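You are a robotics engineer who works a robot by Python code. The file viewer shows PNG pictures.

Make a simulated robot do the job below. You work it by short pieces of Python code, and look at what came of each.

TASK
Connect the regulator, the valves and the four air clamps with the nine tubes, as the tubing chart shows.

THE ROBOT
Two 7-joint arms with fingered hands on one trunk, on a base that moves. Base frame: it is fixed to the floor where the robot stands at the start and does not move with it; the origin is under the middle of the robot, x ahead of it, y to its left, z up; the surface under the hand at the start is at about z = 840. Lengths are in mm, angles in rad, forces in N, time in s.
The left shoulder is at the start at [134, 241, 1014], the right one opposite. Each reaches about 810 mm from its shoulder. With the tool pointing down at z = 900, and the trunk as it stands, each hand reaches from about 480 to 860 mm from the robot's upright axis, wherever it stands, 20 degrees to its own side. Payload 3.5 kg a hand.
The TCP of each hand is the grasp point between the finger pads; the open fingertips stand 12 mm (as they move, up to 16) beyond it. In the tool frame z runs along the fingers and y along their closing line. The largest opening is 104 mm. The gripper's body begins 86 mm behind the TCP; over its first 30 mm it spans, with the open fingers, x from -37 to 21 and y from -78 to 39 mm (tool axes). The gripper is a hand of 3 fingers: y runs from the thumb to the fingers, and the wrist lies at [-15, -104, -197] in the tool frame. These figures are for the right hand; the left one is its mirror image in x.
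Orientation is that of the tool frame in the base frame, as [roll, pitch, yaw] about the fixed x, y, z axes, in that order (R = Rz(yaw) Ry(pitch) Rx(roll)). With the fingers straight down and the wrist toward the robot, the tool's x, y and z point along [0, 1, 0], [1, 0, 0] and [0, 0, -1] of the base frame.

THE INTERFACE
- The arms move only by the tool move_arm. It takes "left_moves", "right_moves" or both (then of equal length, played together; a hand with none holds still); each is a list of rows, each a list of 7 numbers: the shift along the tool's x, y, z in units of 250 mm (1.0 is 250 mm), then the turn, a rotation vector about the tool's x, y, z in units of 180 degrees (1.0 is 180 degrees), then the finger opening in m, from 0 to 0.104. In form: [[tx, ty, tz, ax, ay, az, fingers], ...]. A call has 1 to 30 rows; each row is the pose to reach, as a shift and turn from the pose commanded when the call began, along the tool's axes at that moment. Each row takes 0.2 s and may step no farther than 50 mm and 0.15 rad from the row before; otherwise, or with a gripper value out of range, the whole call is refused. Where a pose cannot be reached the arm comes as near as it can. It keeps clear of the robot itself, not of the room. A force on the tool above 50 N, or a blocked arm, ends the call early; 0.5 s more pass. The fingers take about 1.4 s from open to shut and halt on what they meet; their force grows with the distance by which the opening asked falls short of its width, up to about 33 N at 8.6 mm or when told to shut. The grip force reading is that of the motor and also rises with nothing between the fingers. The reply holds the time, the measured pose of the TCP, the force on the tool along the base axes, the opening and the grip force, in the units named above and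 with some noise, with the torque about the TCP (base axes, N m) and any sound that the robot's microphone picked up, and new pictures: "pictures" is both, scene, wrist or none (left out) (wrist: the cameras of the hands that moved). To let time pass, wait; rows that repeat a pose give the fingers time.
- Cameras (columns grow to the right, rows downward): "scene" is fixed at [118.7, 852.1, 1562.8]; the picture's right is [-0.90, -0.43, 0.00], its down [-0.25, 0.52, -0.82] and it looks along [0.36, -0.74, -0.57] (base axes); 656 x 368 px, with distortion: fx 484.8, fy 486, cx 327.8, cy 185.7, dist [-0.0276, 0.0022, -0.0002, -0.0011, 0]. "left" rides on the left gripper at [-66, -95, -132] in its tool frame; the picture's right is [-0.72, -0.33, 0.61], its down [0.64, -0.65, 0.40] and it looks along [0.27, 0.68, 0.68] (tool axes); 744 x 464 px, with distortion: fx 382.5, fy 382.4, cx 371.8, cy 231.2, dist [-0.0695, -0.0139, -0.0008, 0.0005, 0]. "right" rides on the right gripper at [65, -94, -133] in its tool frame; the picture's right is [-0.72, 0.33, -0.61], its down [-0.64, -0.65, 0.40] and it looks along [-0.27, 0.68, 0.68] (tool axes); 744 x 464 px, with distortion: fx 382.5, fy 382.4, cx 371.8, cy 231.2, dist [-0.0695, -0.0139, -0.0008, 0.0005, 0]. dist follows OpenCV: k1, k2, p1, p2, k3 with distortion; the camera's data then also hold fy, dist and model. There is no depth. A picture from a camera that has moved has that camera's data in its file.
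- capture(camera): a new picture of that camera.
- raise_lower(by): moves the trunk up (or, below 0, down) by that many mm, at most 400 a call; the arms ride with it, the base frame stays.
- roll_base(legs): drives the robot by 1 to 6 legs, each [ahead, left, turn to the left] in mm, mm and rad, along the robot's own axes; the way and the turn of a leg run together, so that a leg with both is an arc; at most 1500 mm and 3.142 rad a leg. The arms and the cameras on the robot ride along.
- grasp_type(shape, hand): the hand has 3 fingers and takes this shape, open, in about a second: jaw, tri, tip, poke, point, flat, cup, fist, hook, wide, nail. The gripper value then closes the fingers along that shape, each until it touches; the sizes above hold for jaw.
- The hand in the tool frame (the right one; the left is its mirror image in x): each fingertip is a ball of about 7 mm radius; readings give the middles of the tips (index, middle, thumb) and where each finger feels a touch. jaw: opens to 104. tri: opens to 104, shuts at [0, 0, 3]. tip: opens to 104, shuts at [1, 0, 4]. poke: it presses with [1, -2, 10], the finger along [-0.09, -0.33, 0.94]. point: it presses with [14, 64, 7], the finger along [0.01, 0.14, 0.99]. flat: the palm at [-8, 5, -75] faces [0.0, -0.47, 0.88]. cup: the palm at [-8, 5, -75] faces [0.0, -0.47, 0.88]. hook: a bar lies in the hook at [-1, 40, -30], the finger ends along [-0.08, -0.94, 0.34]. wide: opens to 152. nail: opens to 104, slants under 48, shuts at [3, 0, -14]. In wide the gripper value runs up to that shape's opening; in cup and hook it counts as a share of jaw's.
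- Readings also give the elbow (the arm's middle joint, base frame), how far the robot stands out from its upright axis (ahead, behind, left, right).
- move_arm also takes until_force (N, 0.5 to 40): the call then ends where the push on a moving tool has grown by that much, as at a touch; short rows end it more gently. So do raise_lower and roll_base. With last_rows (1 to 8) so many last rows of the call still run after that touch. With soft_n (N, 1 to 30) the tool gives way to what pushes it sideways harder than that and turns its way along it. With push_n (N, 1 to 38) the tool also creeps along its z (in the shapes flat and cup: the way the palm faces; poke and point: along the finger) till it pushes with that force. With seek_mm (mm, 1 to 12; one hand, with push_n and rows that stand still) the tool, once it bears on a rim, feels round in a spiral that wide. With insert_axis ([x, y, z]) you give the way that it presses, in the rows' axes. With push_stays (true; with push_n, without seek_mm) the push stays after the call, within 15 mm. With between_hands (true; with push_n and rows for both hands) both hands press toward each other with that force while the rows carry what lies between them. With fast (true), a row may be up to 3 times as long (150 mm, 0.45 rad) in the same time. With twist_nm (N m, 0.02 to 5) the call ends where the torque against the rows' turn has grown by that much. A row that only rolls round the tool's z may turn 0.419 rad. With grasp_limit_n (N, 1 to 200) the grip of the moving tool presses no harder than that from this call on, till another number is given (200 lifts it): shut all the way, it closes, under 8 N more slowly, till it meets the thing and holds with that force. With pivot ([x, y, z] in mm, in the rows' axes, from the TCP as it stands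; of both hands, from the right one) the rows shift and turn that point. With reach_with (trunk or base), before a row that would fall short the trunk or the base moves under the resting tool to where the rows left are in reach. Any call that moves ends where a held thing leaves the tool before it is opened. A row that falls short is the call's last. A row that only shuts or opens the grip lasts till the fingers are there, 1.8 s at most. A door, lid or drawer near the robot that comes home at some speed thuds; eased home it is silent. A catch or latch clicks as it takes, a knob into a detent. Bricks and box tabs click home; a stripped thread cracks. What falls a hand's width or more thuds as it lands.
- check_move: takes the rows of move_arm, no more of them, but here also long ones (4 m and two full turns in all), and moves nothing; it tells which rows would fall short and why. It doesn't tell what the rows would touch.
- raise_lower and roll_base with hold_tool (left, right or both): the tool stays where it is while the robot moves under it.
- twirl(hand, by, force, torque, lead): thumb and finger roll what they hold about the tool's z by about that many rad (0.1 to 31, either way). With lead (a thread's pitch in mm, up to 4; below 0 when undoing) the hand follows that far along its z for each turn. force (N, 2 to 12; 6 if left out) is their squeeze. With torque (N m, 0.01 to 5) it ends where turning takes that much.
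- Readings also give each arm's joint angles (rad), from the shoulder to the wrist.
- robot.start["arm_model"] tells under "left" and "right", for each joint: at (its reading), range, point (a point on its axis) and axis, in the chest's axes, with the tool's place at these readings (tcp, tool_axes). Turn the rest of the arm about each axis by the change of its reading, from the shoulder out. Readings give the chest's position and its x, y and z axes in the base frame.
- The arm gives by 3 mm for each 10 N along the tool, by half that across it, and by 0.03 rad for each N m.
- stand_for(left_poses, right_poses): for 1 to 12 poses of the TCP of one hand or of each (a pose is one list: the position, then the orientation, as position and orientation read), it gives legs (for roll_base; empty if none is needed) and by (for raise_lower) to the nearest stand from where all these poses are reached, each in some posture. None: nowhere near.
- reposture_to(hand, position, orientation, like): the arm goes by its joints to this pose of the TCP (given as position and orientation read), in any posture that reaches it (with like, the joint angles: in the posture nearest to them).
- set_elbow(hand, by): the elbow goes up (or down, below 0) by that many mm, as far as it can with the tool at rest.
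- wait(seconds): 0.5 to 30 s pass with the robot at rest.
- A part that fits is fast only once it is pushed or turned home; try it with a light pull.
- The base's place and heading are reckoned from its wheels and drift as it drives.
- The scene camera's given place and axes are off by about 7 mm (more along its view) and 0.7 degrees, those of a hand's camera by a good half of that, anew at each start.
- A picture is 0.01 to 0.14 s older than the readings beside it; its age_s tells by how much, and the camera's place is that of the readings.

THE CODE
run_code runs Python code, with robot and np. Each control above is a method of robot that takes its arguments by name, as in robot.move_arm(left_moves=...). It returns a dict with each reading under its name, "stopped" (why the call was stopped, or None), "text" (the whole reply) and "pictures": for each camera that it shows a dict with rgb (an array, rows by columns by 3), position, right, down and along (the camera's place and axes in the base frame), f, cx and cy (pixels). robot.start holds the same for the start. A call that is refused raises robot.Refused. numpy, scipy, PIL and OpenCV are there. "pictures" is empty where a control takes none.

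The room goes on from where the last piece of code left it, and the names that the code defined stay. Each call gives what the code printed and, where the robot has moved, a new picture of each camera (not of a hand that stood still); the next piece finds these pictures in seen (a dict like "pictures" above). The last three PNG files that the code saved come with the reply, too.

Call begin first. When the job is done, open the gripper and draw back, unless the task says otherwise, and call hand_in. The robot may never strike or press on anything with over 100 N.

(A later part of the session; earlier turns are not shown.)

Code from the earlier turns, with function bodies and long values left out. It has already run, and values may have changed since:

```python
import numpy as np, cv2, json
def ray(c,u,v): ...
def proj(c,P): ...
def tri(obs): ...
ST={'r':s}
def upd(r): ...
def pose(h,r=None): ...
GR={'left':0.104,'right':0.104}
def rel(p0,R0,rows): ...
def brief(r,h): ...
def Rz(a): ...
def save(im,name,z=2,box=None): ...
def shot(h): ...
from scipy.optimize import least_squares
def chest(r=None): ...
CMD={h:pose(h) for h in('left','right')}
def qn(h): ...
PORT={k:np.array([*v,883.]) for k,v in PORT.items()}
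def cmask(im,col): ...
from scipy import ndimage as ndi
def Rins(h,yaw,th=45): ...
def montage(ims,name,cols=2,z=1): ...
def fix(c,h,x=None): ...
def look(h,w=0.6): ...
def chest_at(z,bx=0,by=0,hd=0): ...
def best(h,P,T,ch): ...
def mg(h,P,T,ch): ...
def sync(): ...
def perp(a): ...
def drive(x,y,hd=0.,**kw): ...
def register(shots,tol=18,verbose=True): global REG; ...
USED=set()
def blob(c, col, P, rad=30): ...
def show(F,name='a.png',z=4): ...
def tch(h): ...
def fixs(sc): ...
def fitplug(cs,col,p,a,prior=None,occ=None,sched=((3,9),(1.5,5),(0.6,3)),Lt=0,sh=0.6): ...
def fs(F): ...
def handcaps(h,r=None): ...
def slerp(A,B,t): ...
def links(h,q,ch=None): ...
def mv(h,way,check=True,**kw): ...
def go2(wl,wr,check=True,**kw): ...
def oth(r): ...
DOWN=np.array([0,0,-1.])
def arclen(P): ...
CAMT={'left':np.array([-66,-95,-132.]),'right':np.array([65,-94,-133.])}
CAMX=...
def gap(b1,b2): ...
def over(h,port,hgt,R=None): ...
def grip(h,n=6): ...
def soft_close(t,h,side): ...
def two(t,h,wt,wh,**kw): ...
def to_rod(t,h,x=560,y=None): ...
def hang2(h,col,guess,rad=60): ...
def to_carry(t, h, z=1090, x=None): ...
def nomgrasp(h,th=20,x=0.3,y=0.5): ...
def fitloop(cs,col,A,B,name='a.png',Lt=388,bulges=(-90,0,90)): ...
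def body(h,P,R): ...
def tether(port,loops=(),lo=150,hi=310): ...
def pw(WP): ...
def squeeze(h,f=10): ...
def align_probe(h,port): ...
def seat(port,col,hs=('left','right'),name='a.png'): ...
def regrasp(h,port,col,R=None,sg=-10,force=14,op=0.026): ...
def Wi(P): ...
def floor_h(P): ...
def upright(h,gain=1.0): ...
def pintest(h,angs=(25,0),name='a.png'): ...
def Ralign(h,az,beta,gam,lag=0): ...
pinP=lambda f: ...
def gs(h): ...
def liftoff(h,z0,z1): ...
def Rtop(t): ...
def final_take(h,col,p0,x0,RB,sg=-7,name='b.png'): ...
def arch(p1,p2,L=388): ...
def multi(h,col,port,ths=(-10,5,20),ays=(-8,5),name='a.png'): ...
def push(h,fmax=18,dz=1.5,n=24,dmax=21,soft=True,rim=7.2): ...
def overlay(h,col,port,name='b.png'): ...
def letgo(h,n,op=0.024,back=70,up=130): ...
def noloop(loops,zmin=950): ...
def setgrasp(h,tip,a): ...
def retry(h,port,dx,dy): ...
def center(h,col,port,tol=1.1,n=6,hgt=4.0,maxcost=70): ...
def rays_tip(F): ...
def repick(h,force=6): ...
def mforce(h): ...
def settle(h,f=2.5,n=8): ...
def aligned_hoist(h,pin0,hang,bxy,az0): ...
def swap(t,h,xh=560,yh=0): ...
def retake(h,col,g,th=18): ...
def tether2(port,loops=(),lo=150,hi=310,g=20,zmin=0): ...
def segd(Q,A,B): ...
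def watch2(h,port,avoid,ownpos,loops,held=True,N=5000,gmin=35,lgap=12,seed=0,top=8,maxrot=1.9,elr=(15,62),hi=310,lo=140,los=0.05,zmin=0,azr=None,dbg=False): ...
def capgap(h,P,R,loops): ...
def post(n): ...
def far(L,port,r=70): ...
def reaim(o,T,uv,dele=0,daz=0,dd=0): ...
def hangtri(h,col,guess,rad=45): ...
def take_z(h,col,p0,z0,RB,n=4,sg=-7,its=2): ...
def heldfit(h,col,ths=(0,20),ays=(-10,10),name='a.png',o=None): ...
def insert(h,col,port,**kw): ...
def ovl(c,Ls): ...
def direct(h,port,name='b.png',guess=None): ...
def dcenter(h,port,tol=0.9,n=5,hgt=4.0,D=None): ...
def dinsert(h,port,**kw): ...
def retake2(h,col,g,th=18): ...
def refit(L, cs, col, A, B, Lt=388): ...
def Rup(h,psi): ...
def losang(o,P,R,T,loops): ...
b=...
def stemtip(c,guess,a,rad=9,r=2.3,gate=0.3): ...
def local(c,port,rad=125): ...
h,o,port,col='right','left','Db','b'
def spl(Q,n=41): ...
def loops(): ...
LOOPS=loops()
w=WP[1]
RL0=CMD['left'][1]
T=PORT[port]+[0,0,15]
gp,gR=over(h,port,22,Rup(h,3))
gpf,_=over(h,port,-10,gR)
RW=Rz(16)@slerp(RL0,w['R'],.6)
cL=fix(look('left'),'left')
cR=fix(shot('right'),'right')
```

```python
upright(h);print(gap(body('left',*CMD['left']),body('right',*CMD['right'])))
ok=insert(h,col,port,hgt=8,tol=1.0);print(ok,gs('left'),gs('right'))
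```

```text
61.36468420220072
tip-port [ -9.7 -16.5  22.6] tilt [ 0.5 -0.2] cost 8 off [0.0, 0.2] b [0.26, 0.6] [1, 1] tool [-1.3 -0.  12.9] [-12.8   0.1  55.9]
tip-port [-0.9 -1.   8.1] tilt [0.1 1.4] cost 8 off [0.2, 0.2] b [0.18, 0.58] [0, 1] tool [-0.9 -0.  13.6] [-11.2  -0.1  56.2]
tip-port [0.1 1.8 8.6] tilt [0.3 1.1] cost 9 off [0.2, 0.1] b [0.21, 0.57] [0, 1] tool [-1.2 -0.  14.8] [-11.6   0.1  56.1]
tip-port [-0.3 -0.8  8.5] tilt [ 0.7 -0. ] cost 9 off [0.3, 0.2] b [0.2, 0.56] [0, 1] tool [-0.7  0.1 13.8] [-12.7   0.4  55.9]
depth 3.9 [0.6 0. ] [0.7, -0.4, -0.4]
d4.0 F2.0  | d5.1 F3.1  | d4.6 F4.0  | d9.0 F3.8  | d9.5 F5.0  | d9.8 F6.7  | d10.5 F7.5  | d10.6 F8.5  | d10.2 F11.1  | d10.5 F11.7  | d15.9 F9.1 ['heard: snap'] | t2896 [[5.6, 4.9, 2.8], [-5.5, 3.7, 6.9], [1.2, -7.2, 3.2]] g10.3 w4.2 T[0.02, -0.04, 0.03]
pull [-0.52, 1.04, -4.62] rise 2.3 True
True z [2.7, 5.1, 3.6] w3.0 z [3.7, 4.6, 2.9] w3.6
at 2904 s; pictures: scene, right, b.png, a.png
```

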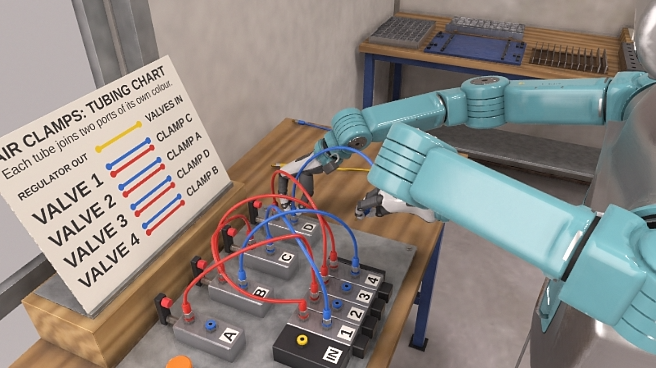

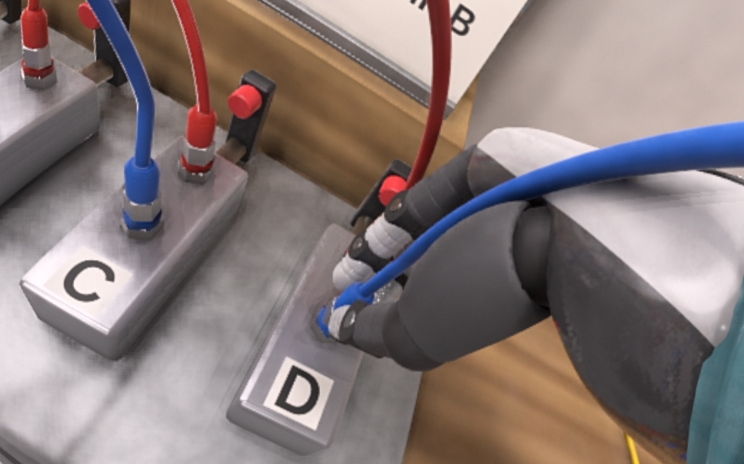

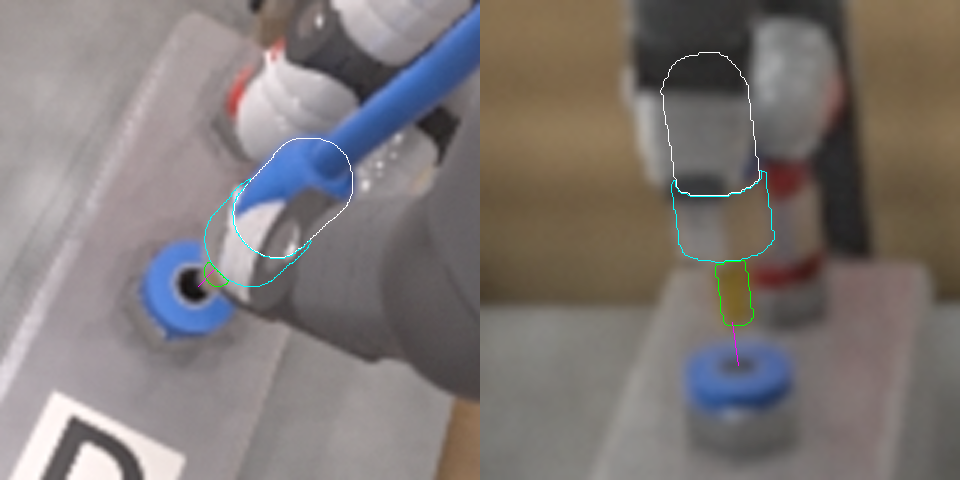

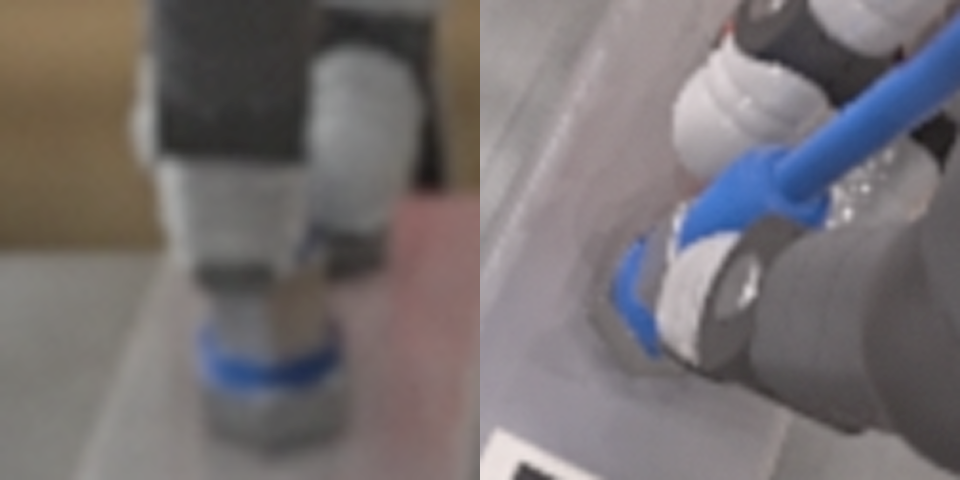

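```python
USED.add('Db')
p,R=CMD[h];mv(h,[(p,R,0.026),(p,R,0.026)],strict=False)
r=mv(h,[(p+[0,0,10],R),(p+[-2,-25,24],R),(p+[-2,-70,28],R),(p+[0,-130,32],R)],step=10);print(brief(r,h),oth(r),gs('left'))
r=mv(h,(p+[0,-200,140],R),step=14)
h,o,port,col='left','right','b3','b';setgrasp(h,[8,-1,35],[14,-2,55.5])
for psi in(-30,-15,0,15,30):
    gp,gR=over(h,port,-5,Rup(h,psi));print(psi,capgap(h,gp,gR,loops()),[mg(h,gp,gR,chest_at(1195,bx,by)) for bx,by in((-230,240),(-230,290),(-270,290))])
mv(h,[(np.array([350,210,1045.]),CMD[h][1]),(np.array([350,215,1055.]),Rup(h,0))],step=10,astep=0.06);print(gs(h))
```

```text
t2909 right p[520.2  66.6 953.8] F[  3.1   6.4 -12.7] w26.1 g0.0 stop:None [] z [2.6, 10.2, 3.5] w2.7
  > ['stopped in row 2 (left hand): the held thing left the tool; the commanded pose is now the measured one']
  ! right 128.5 0.021 stopped in row 2 (left hand): the held thing left the tool; the commanded pose is now the measured one [519.1  64.8 960.3] [1.449, 0.506, -1.428, 1.216, 1.056, -0.902, 0.838]
Traceback (most recent call last):
  File "code313", line 4, in <module>
    r=mv(h,(p+[0,-200,140],R),step=14)
  File "code79", line 12, in mv
    r=_mv(h,way,**kw);m=clear(h,qn(h))
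  File "code56", line 17, in mv
    if strict: raise RuntimeError('move fell short')
               ^^^^^^^^^^^^^^^^^^^^^^^^^^^^^^^^^^^^^
RuntimeError: move fell short
at 2910 s; pictures: scene, right
```

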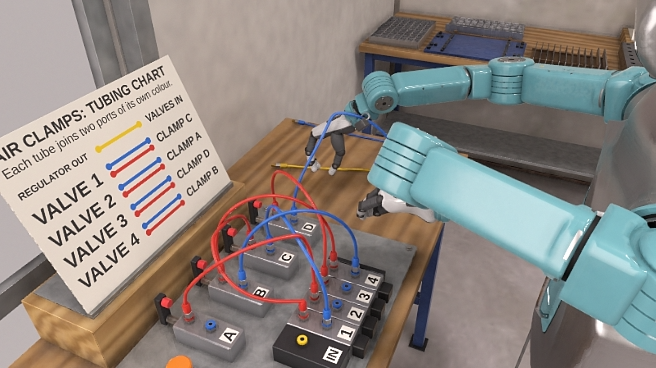

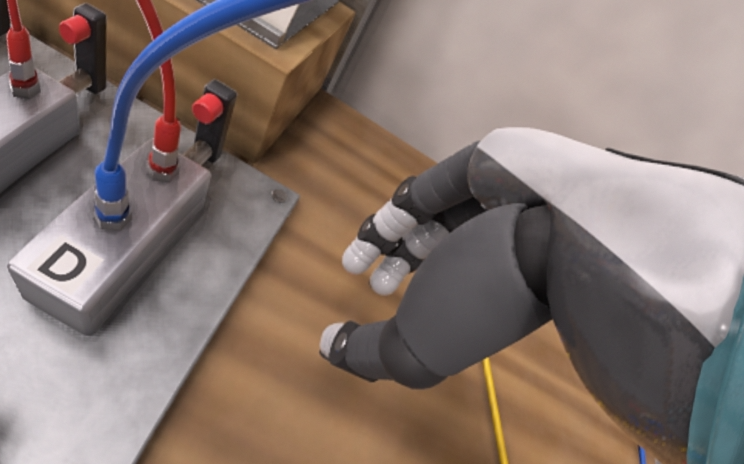

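```python
sync();upd(robot.wait(seconds=2));print(tch('left'),pose('right')[0],ST['r'].get('right_mean force'),ST['r'].get('right_contact_force'))
cL=fix(shot('left'),'left');sc=fixs(shot('scene'))
save(cL['rgb'],'a.png');save(sc['rgb'][60:260,230:480],'b.png',4)
```

```text
t2914 None g9.8 w0.1 T[-0.02, 0.0, 0.0] [519.   64.7 960.5] [0.01, 0.3, -0.22] [0.3, 0.3, 0.1]
at 2914 s; pictures: scene, a.png, b.png
```

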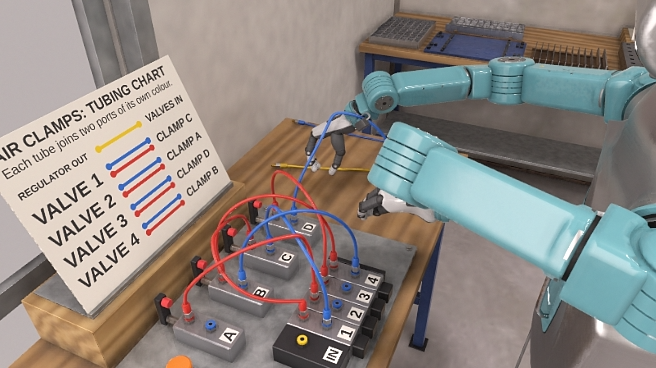

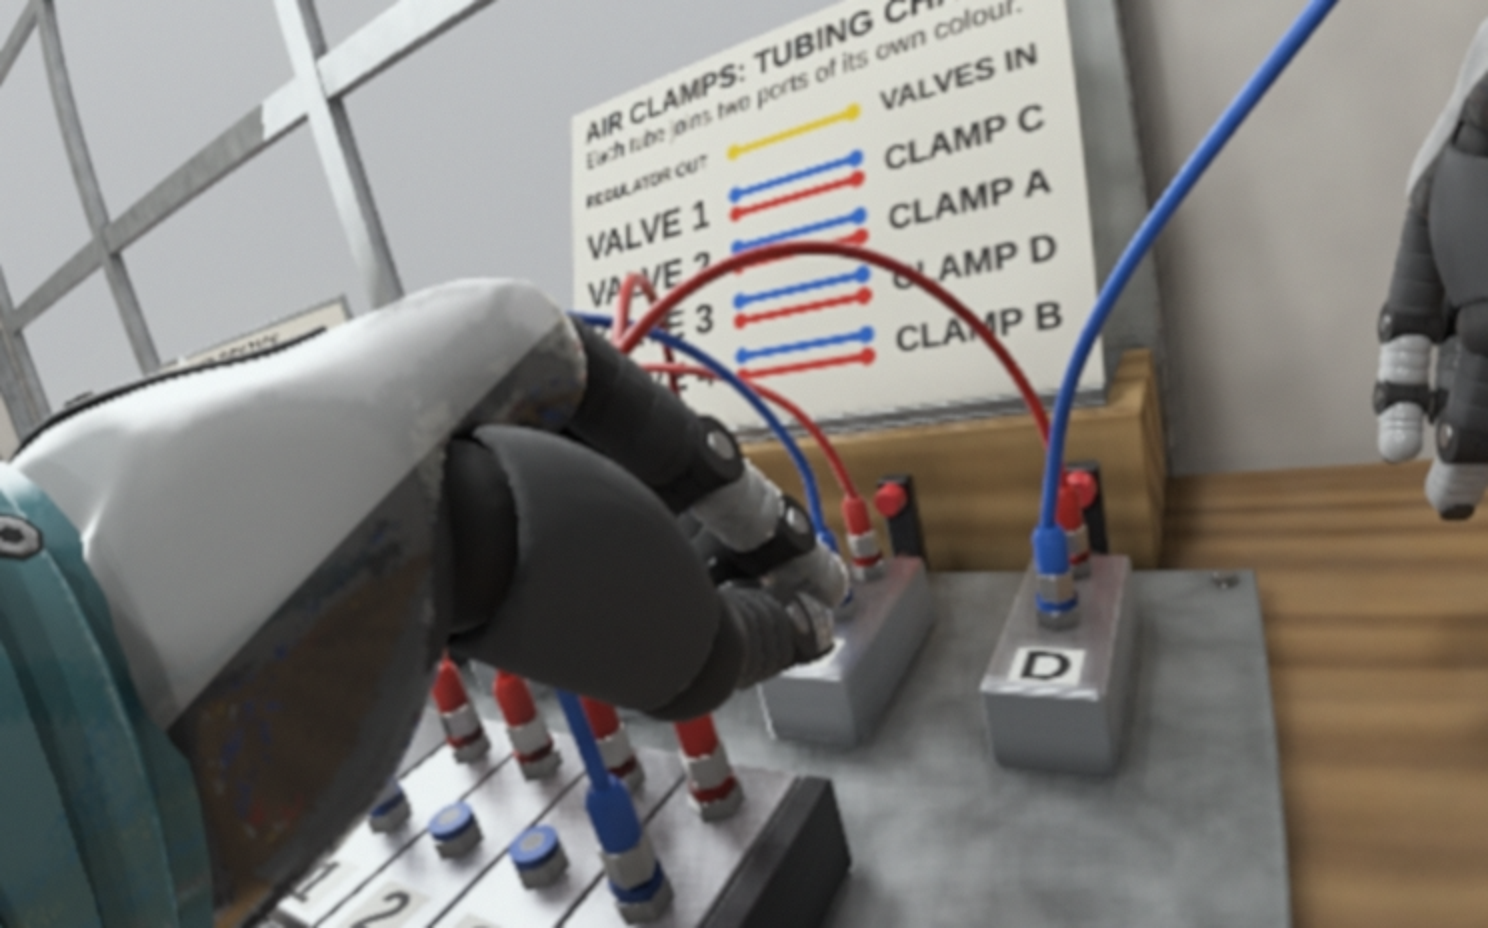

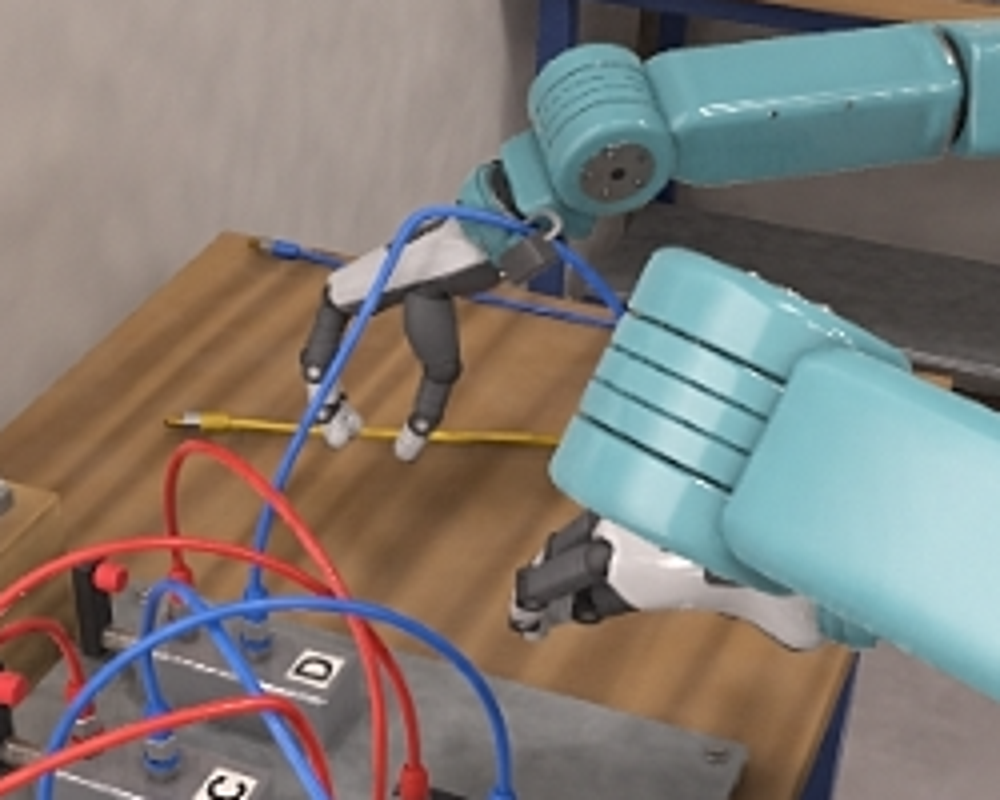

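```python
mv('left',[(np.array([330,225,1100.]),CMD['left'][1],0.03),(np.array([320,260,1160.]),Rins('left',-80,50))],step=14,astep=0.07)
cL=fix(look('left'),'left');sc=fixs(shot('scene'));save(sc['rgb'][60:260,230:480],'b.png',4)
```

```text
at 2921 s; pictures: scene, left, b.png
```

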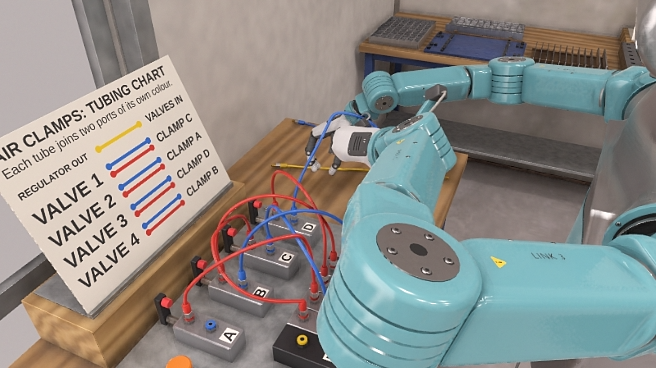

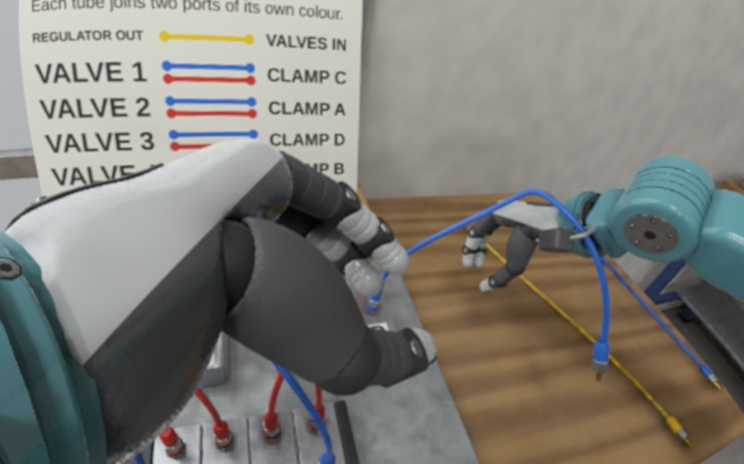

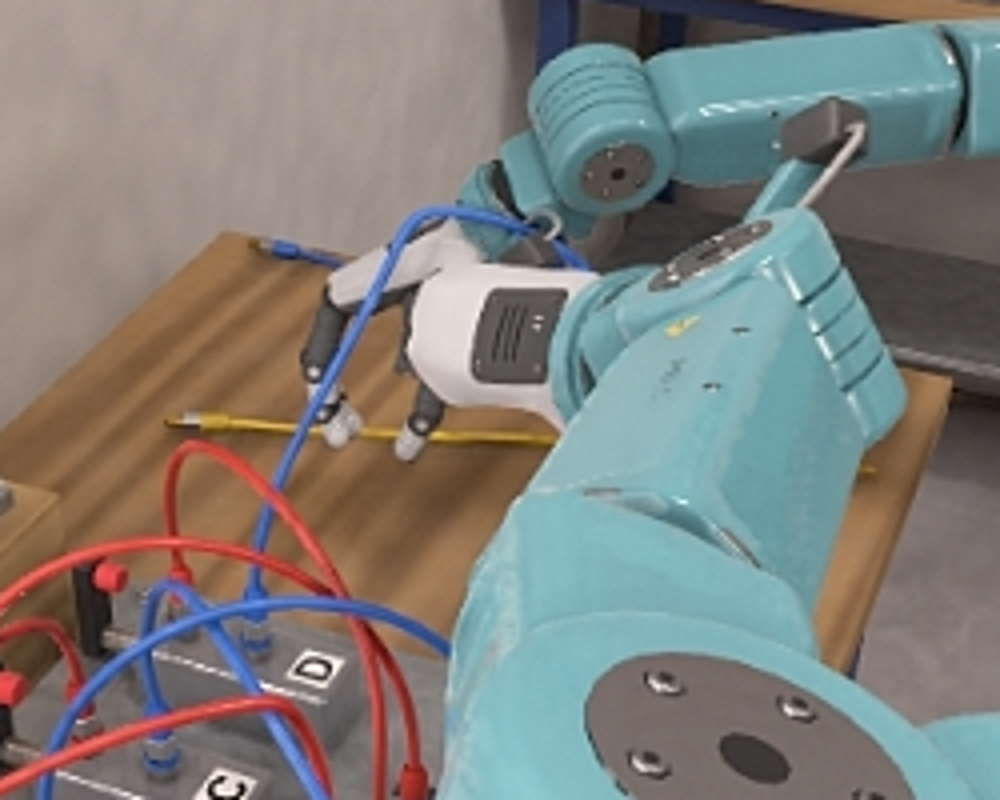

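```python
ca=cL
mv('left',(np.array([270,200,1090.]),Rins('left',-65,55)),step=14,astep=0.07);upd(robot.wait(seconds=2))
cb=fix(look('left'),'left')
o_,d=ray(ca,601,352);gs_=[o_+d*t for t in range(200,500,10)];m_=ndi.distance_transform_edt(cmask(cb['rgb'],'b'))
sco=[m_[int(np.clip(v,0,463)),int(np.clip(u,0,743))] for u,v in proj(cb,np.array(gs_))];g=gs_[int(np.argmax(sco))]
bs=[blob(x,'b',g,25) for x in(ca,cb)];P0,e=tri([(x,b[0],b[1]) for x,b in zip((ca,cb),bs)]);print(P0,e)
F=fitplug([ca,cb],'b',P0-[0,0,9],DOWN,lambda p,a:list(a[:2]*3));print(fs(F));show(F,'b.png')
print([(p.round(),r) for p,r in body('right',*pose('right'))],links('right',qn('right')))
```

```text
[ 363.4   13.7 1010.8] [0.5, 0.5]
p[ 359.8   11.3 1001.9] a[-24.1 -11.  -50.8] cost 12.0 off[0.4, 0.3] dr[ 0.1 -0.1] b[0.52, 0.75]
[(array([519.,  65., 960.]), 25), (array([ 529.,   56., 1004.]), 35), (array([ 504.,   40., 1052.]), 48), (array([ 459.,   20., 1104.]), 48), (array([ 415.,    5., 1149.]), 55), (array([ 422.,   97., 1103.]), 28), (array([ 423.,   69., 1110.]), 28)] (array([ -88. ,  -29.1, 1225.7]), array([ 182.6, -151.3, 1165.3]), array([ 413.9,    5. , 1146.9]))
at 2926 s; pictures: scene, left, b.png
```

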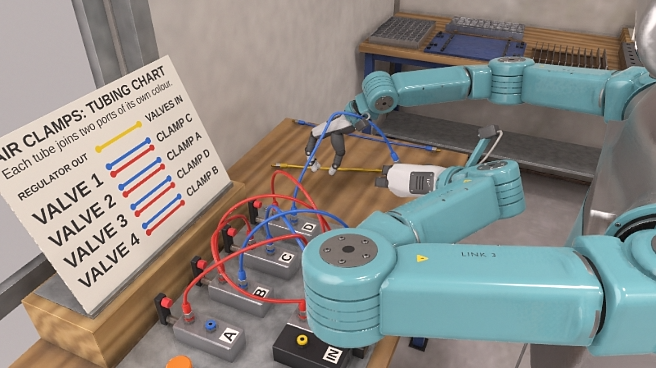

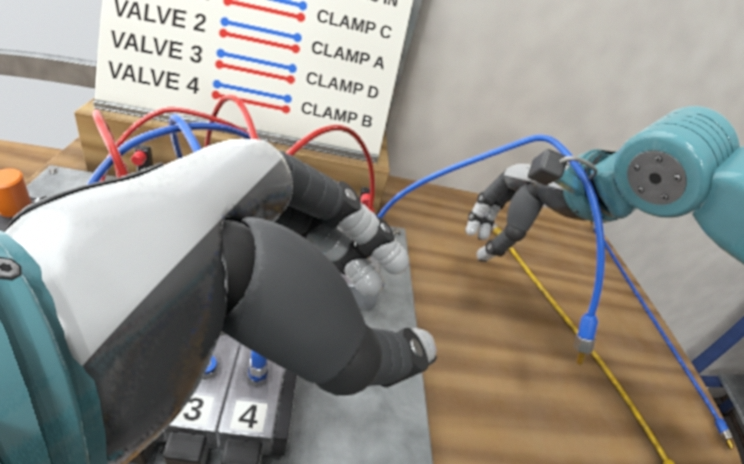

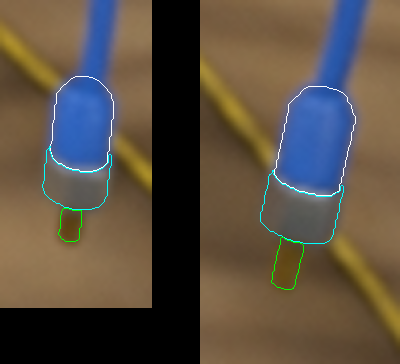

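```python
mv('left',(np.array([300,340,1150.]),Rins('left',-65,55)),step=16)
drive(-185,45,hold_tool='right');upd(robot.wait(seconds=1.5))
print(pose('right')[0],links('right',qn('right')),ST['r'].get('right_mean force'))
ca=fix(look('left'),'left');b=blob(ca,'b',F['p']+[4,2,9],30);print(b,proj(ca,F['p']+[4,2,9]))
def rightobs():
    sh,el,wr=links('right',qn('right'));return body('right',*pose('right'))+[(el+(wr-el)*t,62-18*t) for t in np.linspace(0,1,8)]
def takeposes(h,p,a,obs,ths=(20,28,36,44),n=24):
    m=1 if h=='right' else -1;out=[];u,v=perp(a)
    for th in ths:
        for k in range(n):
            an=2*np.pi*k/n;d=np.cos(an)*u+np.sin(an)*v;t=np.radians(th);z=np.sin(t)*d+np.cos(t)*a;x=(np.cos(t)*d-np.sin(t)*a)*m;R=np.array([x,np.cross(z,x),z]).T
            P=p-8*a-R@np.array([0.3*m,-0.8,3.3]);g=gap(body(h,P,R),obs)
            if g>-5:
                b_=best(h,P,R,chest());out.append((th,k,g,P,R));print(th,k,'gap %.0f'%g,'z',R[:,2],'y',R[:,1],None if b_ is None else round(b_[3],2))
    return out
TP=takeposes('left',F['p'],F['a'],rightobs())
```

```text
Traceback (most recent call last):
  File "code317", line 1, in <module>
    mv('left',(np.array([300,340,1150.]),Rins('left',-65,55)),step=16)
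    ~~^^^^^^^^^^^^^^^^^^^^^^^^^^^^^^^^^^^^^^^^^^^^^^^^^^^^^^^^^^^^^^^^
  File "code79", line 8, in mv
    try: need(h,way,45)
         ~~~~^^^^^^^^^^
  File "code78", line 31, in need
    if not t.startswith('every'): raise RuntimeError('unreachable: '+t[:330])
                                  ^^^^^^^^^^^^^^^^^^^^^^^^^^^^^^^^^^^^^^^^^^^
RuntimeError: unreachable: left hand would fall short: row 1 (row 1: joint 4 at its end (1 is at the shoulder); short by 144.0 mm and 0.0 rad; the last pose is in reach with the trunk moved by 100.0 mm; with reach_with the robot looks for a place from which the rows are in reach)
left fingertips at the last pose, as now bent (base frame): [[323.0, 342.0,
at 2926 s; pictures: scene
```

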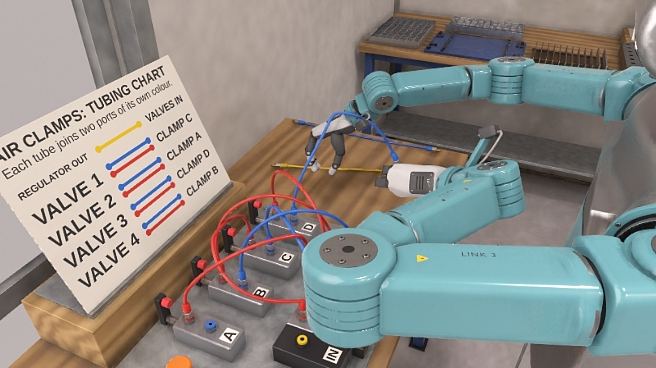

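```python
drive(-195,50,hold_tool='both');upd(robot.wait(seconds=1.5))
print(pose('right')[0],pose('left')[0],links('right',qn('right')),ST['r'].get('right_mean force'))
ca=fix(look('left'),'left');F=fitplug([ca],'b',F['p'],F['a'],lambda p,a,p0=F['p'].copy(),a0=F['a'].copy():list((p-p0)/4)+list((a-a0)*8),sched=((4,12),(2,6),(0.6,3)));print(fs(F))
def rightobs():
    sh,el,wr=links('right',qn('right'));return body('right',*pose('right'))+[(el+(wr-el)*t,62-18*t) for t in np.linspace(0,1,8)]
def takeposes(h,p,a,obs,ths=(20,30,40,50),n=24):
    m=1 if h=='right' else -1;out=[];u,v=perp(a)
    for th in ths:
        for k in range(n):
            an=2*np.pi*k/n;d=np.cos(an)*u+np.sin(an)*v;t=np.radians(th);z=np.sin(t)*d+np.cos(t)*a;x=(np.cos(t)*d-np.sin(t)*a)*m;R=np.array([x,np.cross(z,x),z]).T
            P=p-8*a-R@np.array([0.3*m,-0.8,3.3]);g=gap(body(h,P,R),obs)
            if g>-5:
                b_=best(h,P,R,chest());out.append((th,k,g,P,R));print(th,k,'gap %.0f'%g,'z',R[:,2],'y',R[:,1],None if b_ is None else round(b_[3],2))
    return out
TP=takeposes('left',F['p'],F['a'],rightobs())
```

```text
base [-149.2, 197.4, -0.006] None ['cut short: leg 1']
[519.2  64.7 960.4] [ 270.   200.1 1090.7] (array([ -92.8,  -43.5, 1225.6]), array([ 182.8, -153.7, 1164.9]), array([ 413.3,    3.9, 1147.3])) [-0.01, 0.18, -0.49]
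p[ 359.7   10.9 1002.2] a[-24.1 -11.  -50.8] cost 3.5 off[0.0] dr[-0.1] b[0.75]
40 4 gap -3 z [ 0.  -0.7 -0.7] y [ 0.7  0.5 -0.5] 0.29
50 4 gap 15 z [ 0.1 -0.8 -0.6] y [ 0.7  0.5 -0.5] 0.28
50 5 gap 5 z [-0.  -0.8 -0.5] y [ 0.9  0.3 -0.5] 0.41
50 6 gap -4 z [-0.2 -0.9 -0.4] y [ 0.9  0.  -0.4] 0.53
50 9 gap -4 z [-0.7 -0.7 -0.2] y [ 0.7 -0.7 -0.2] None
at 2929 s; pictures: scene
```

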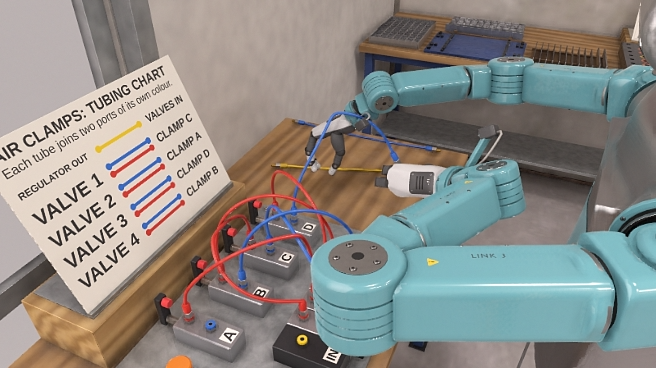

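```python
print([mg('right',*pose('right'),chest_at(1195,bx,by)) for bx,by in((-200,197),(-200,100),(-200,30),(-170,30),(-170,-30))])
mv('left',(np.array([300,215,1105.]),Rins('left',-45,50)),step=14,astep=0.07)
drive(-195,190,hold_tool='both');drive(-185,40,hold_tool='both')
print(pose('right')[0],pose('left')[0],links('right',qn('right')))
```

```text
['0.71', '0.43', '  - ', '0.34', '  - ']
base [-194.5, 191.8, 0.003] None []
base [-183.9, 68.3, -0.006] None ['cut short: leg 1']
[522.   73.2 959.5] [ 302.   222.7 1103.9] (array([-127.7, -170.4, 1228.1]), array([ 163.6, -103. , 1178.9]), array([ 416.5,   12.8, 1148.4]))
at 2936 s; pictures: scene, right, left
```

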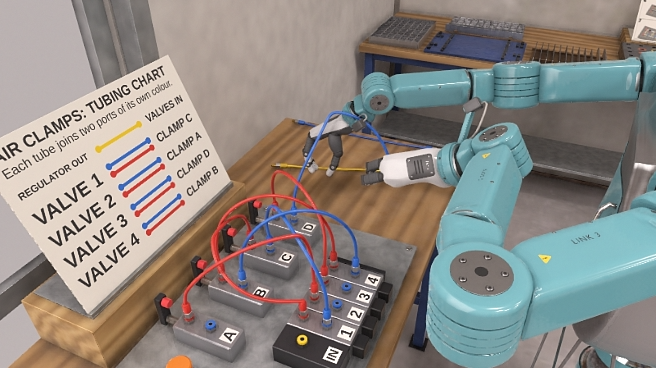

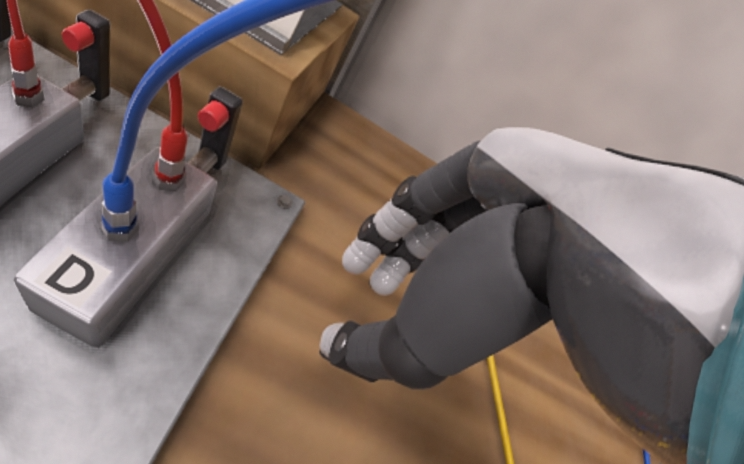

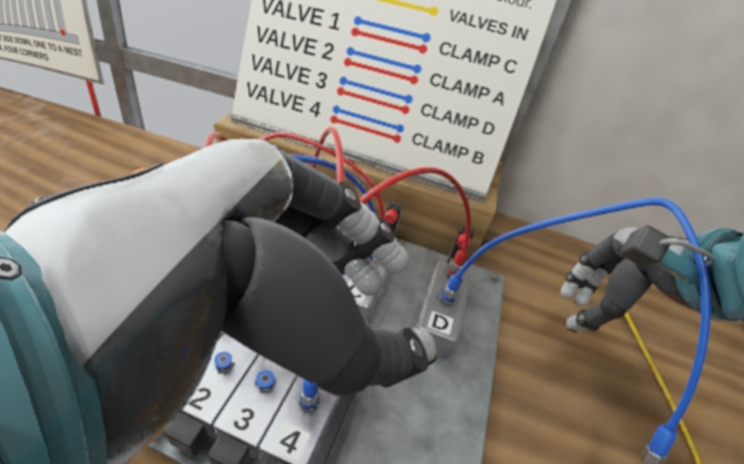

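```python
def fitcurve(cs,col,Q0,fixA=True,n=60,Lt=388,pw=20):
    dts=[]
    for c in cs:
        m=cmask(c['rgb'],col);dts.append(ndi.gaussian_filter(ndi.distance_transform_edt(~m)-ndi.distance_transform_edt(m)*0.5+2,0.7))
    Q0=np.array(Q0,float)
    def cv(x): return spl(np.vstack([Q0[:1],x.reshape(-1,3)]),n)
    def f(x):
        P=cv(x);r=[]
        for c,dt in zip(cs,dts):
            uv=proj(c,P);ok=(uv[:,0]>1)&(uv[:,0]<dt.shape[1]-2)&(uv[:,1]>1)&(uv[:,1]<dt.shape[0]-2)
            r.append(np.where(ok,ndi.map_coordinates(dt,[uv[:,1],uv[:,0]],order=1,mode='nearest'),4))
        return np.r_[np.concatenate(r),(arclen(P)[-1]-Lt)/5,(x-Q0[1:].ravel())/pw,np.diff(P,2,axis=0).ravel()*0.6]
    x=Q0[1:].ravel()
    for fsc in(15,4): x=least_squares(f,x,loss='cauchy',f_scale=fsc,x_scale=5).x
    return cv(x)
c1=fix(look('left'),'left');sc=fixs(shot('scene'));cR=fix(shot('right'),'right');register([c1,cR],tol=14)
A,e=tri([(c1,665,201),(sc,337,113)]);print('apex',A,e)
Db=PORT['Db']+[0,0,31]
TB=fitcurve([c1,sc,cR],'b',[Db,Db+[0,-15,60],(Db+A)/2+[5,10,25],A+[12,18,-12],A,[425,50,1120],[392,30,1068],[370,20,1020]])
s_=arclen(TB);print([(int(s_[i]),TB[i].round().tolist()) for i in range(0,60,5)],s_[-1])
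montage([ovl(c1,[TB]),cv2.resize(ovl(sc,[TB])[60:260,180:500],(742,464))],'a.png',2)
```

```text
REG [-33.45, 58.24, -0.01, 4.5] n 2 rms 0.07
apex [ 473.    84.7 1122. ] [0.3, 0.3]
[(0, [518.0, 197.0, 934.0]), (33, [518.0, 190.0, 967.0]), (67, [512.0, 180.0, 999.0]), (101, [505.0, 165.0, 1029.0]), (135, [500.0, 145.0, 1055.0]), (169, [499.0, 119.0, 1078.0]), (203, [492.0, 97.0, 1102.0]), (236, [471.0, 83.0, 1123.0]), (271, [442.0, 67.0, 1116.0]), (307, [417.0, 51.0, 1095.0]), (340, [401.0, 36.0, 1070.0]), (373, [389.0, 25.0, 1042.0])] 401.3791077826582
at 2938 s; pictures: scene, a.png
```

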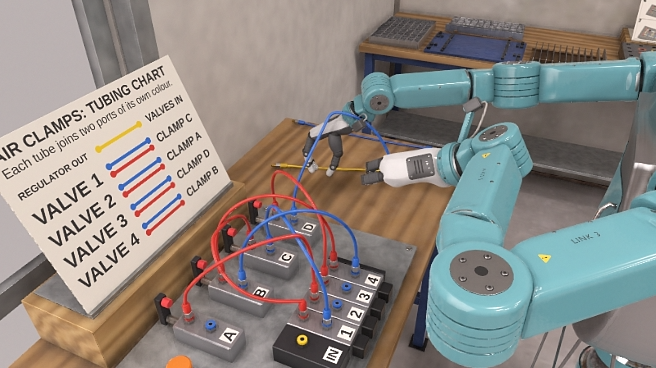

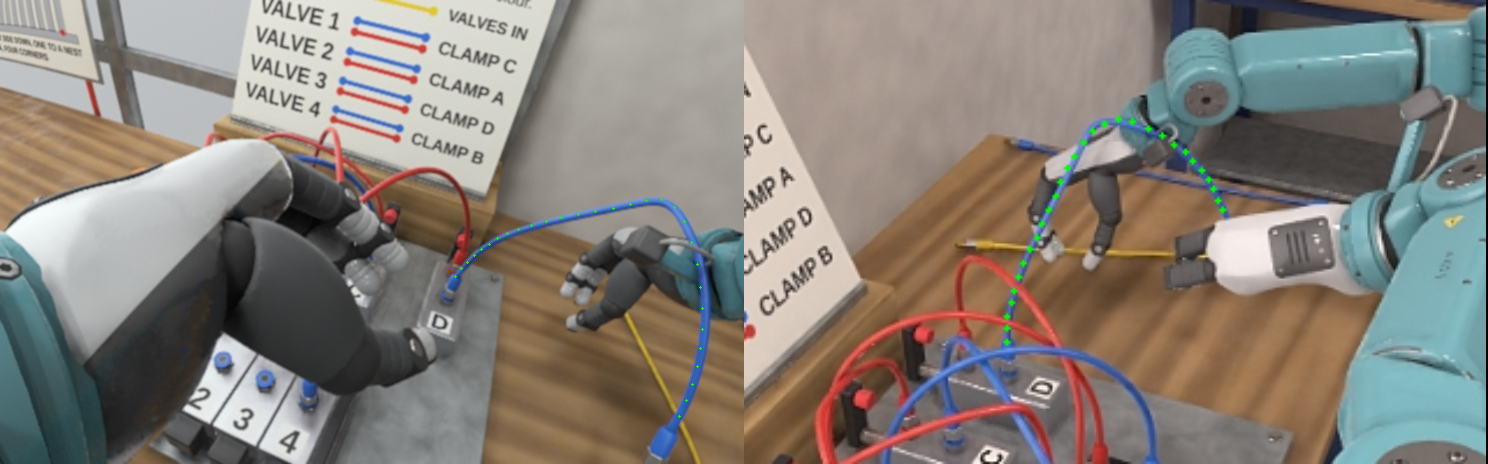

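```python
i=int(np.argmin(abs(s_-192)));Pp=TB[i];t=TB[i+2]-TB[i-2];t/=np.linalg.norm(t);print(Pp,t)
def pinchR(t,zg):
    z=np.array(zg,float);z-=t*(z@t);z/=np.linalg.norm(z);x=-t;return np.array([x,np.cross(z,x),z]).T
for zg in([0,-.75,-.6],[.3,-.75,-.6],[-.3,-.75,-.6],[.6,-.6,-.5]):
    R=pinchR(t,zg);P=Pp-R@[0,0,2];print(R[:,2],R[:,1],'gap %.0f'%gap(body('left',P,R),rightobs()),capgap('left',P,R,loops()),[mg('left',P,R,chest_at(1195,bx,by)) for bx,by in((-184,68),(-150,90),(-130,120))])
def capcap(h1,P1,R1,h2):
    pts=np.array([P1+R1@np.array(x) for x in([0,-25,4],[6,25,4],[-11,25,4],[0,0,12])]);caps=handcaps(h2);P,R=pose(h2)
    caps+=[(P+R@[-8,10,-105],P+R@[-8,-50,-110],30),(P+R@[-10,-50,-120],P+R@[-15,-104,-197],42),(P+R@CAMT[h2],P+R@(CAMT[h2]*[0,1,1.2]),18)]
    return [round(segd(pts,A,B)[0].min()-r-7) for A,B,r in caps]
print(capcap('left',Pp,pinchR(t,[0,-.75,-.6]),'right'))
```

```text
[ 495.9  104.9 1091.6] [-0.2 -0.6  0.7]
[ 0.  -0.8 -0.7] [ 1.  -0.2  0.2] gap -0 [181, 100, 80, 53, 83, 107] ['0.84', '0.91', '0.90']
[ 0.3 -0.8 -0.6] [0.9 0.1 0.4] gap -0 [190, 102, 73, 57, 62, 100] ['1.00', '0.87', '0.80']
[-0.3 -0.7 -0.7] [ 0.9 -0.4 -0. ] gap -0 [177, 119, 98, 59, 119, 137] ['0.46', '0.70', '0.71']
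[ 0.6 -0.7 -0.4] [0.8 0.3 0.5] gap -8 [197, 134, 82, 70, 65, 124] ['0.82', '0.74', '0.70']
[93, 67, 27, 109, 89, 46, 116, 99, 60, 21, 16, 25]
at 2938 s; pictures: none, as the robot has not moved
```

```python
drive(-150,85,hold_tool='both')
i=int(np.argmin(abs(s_-183)));Pp=TB[i];t=TB[i+2]-TB[i-2];t/=np.linalg.norm(t);R=pinchR(t,[0,-.75,-.6])
mv('left',[(np.array([400,220,1160.]),slerp(CMD['left'][1],R,.6),0.036),(Pp-R@[0,0,70],R)],step=12,astep=0.07)
c2=fix(look('left'),'left');sc=fixs(shot('scene'));cR=fix(shot('right'),'right')
TB=fitcurve([c1,c2,cR],'b',TB[np.linspace(0,59,9).astype(int)],pw=10);s_=arclen(TB)
i=int(np.argmin(abs(s_-183)));print(Pp,TB[i]);save(ovl(c2,[TB]),'a.png')
```

```text
base [-169.5, 77.3, -0.001] None ['cut short: leg 1']
[ 497.2  109.4 1086.9] [ 493.9  109.7 1088. ]
at 2944 s; pictures: scene, left, a.png
```

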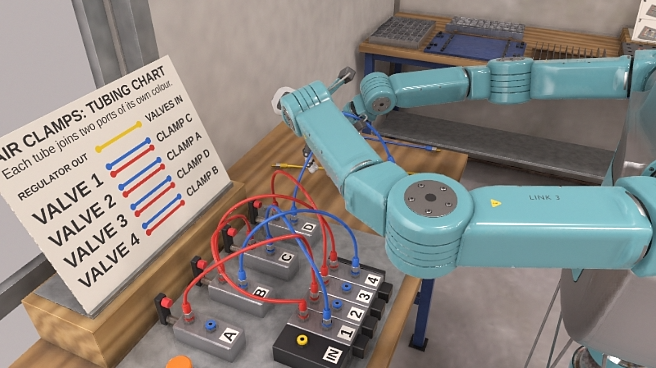

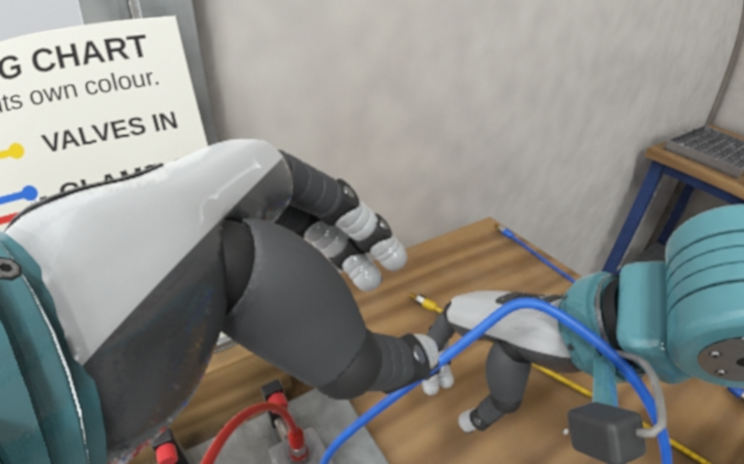

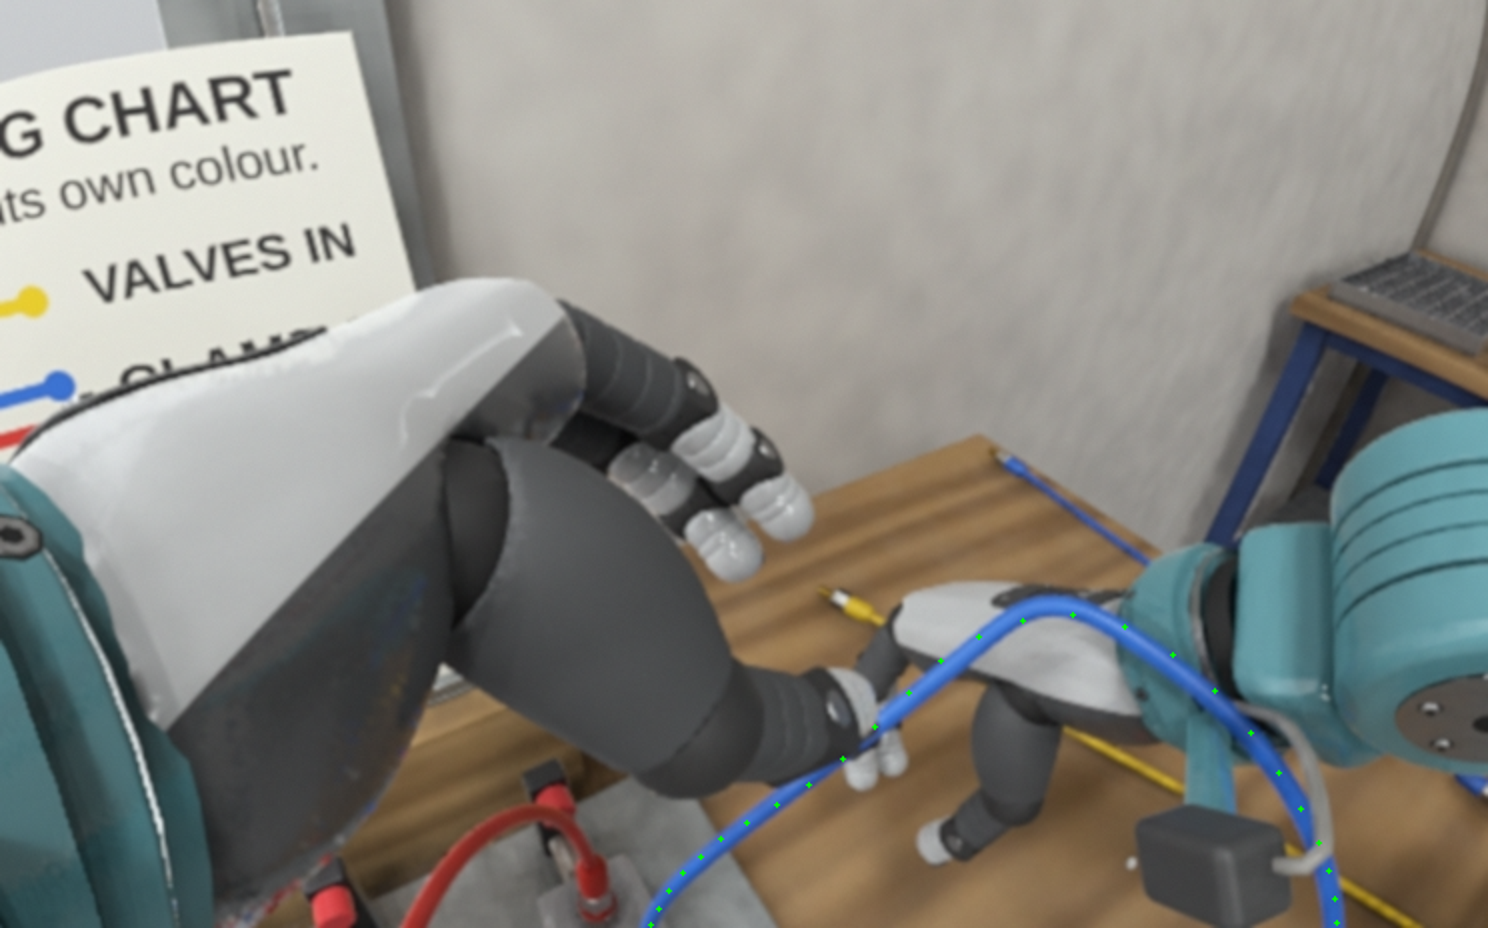

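```python
Pp=TB[i];t=TB[i+3]-TB[i-3];t/=np.linalg.norm(t);R=pinchR(t,[0,-.75,-.6]);print(capcap('left',Pp,R,'right'))
mv('left',(Pp-R@[0,-1,1.5],R),step=8);c3=fix(look('left'),'left')
TB=fitcurve([c1,c2,c3],'b',TB[np.linspace(0,59,9).astype(int)],pw=6);P,Rr=pose('left');q=(spl(TB,600)-P)@Rr;k=np.argmin(abs(q[:,0])+0.3*np.linalg.norm(q[:,1:],axis=1));print('tube in tool',q[k],q[k+20]-q[k-20])
save(ovl(c3,[TB])[150:464,230:640],'a.png',3)
```

```text
[91, 66, 30, 105, 87, 48, 114, 97, 63, 26, 21, 24]
tube in tool [ 0.1 -1.5  0.6] [-28.5   2.6   3.6]
at 2947 s; pictures: scene, left, a.png
```

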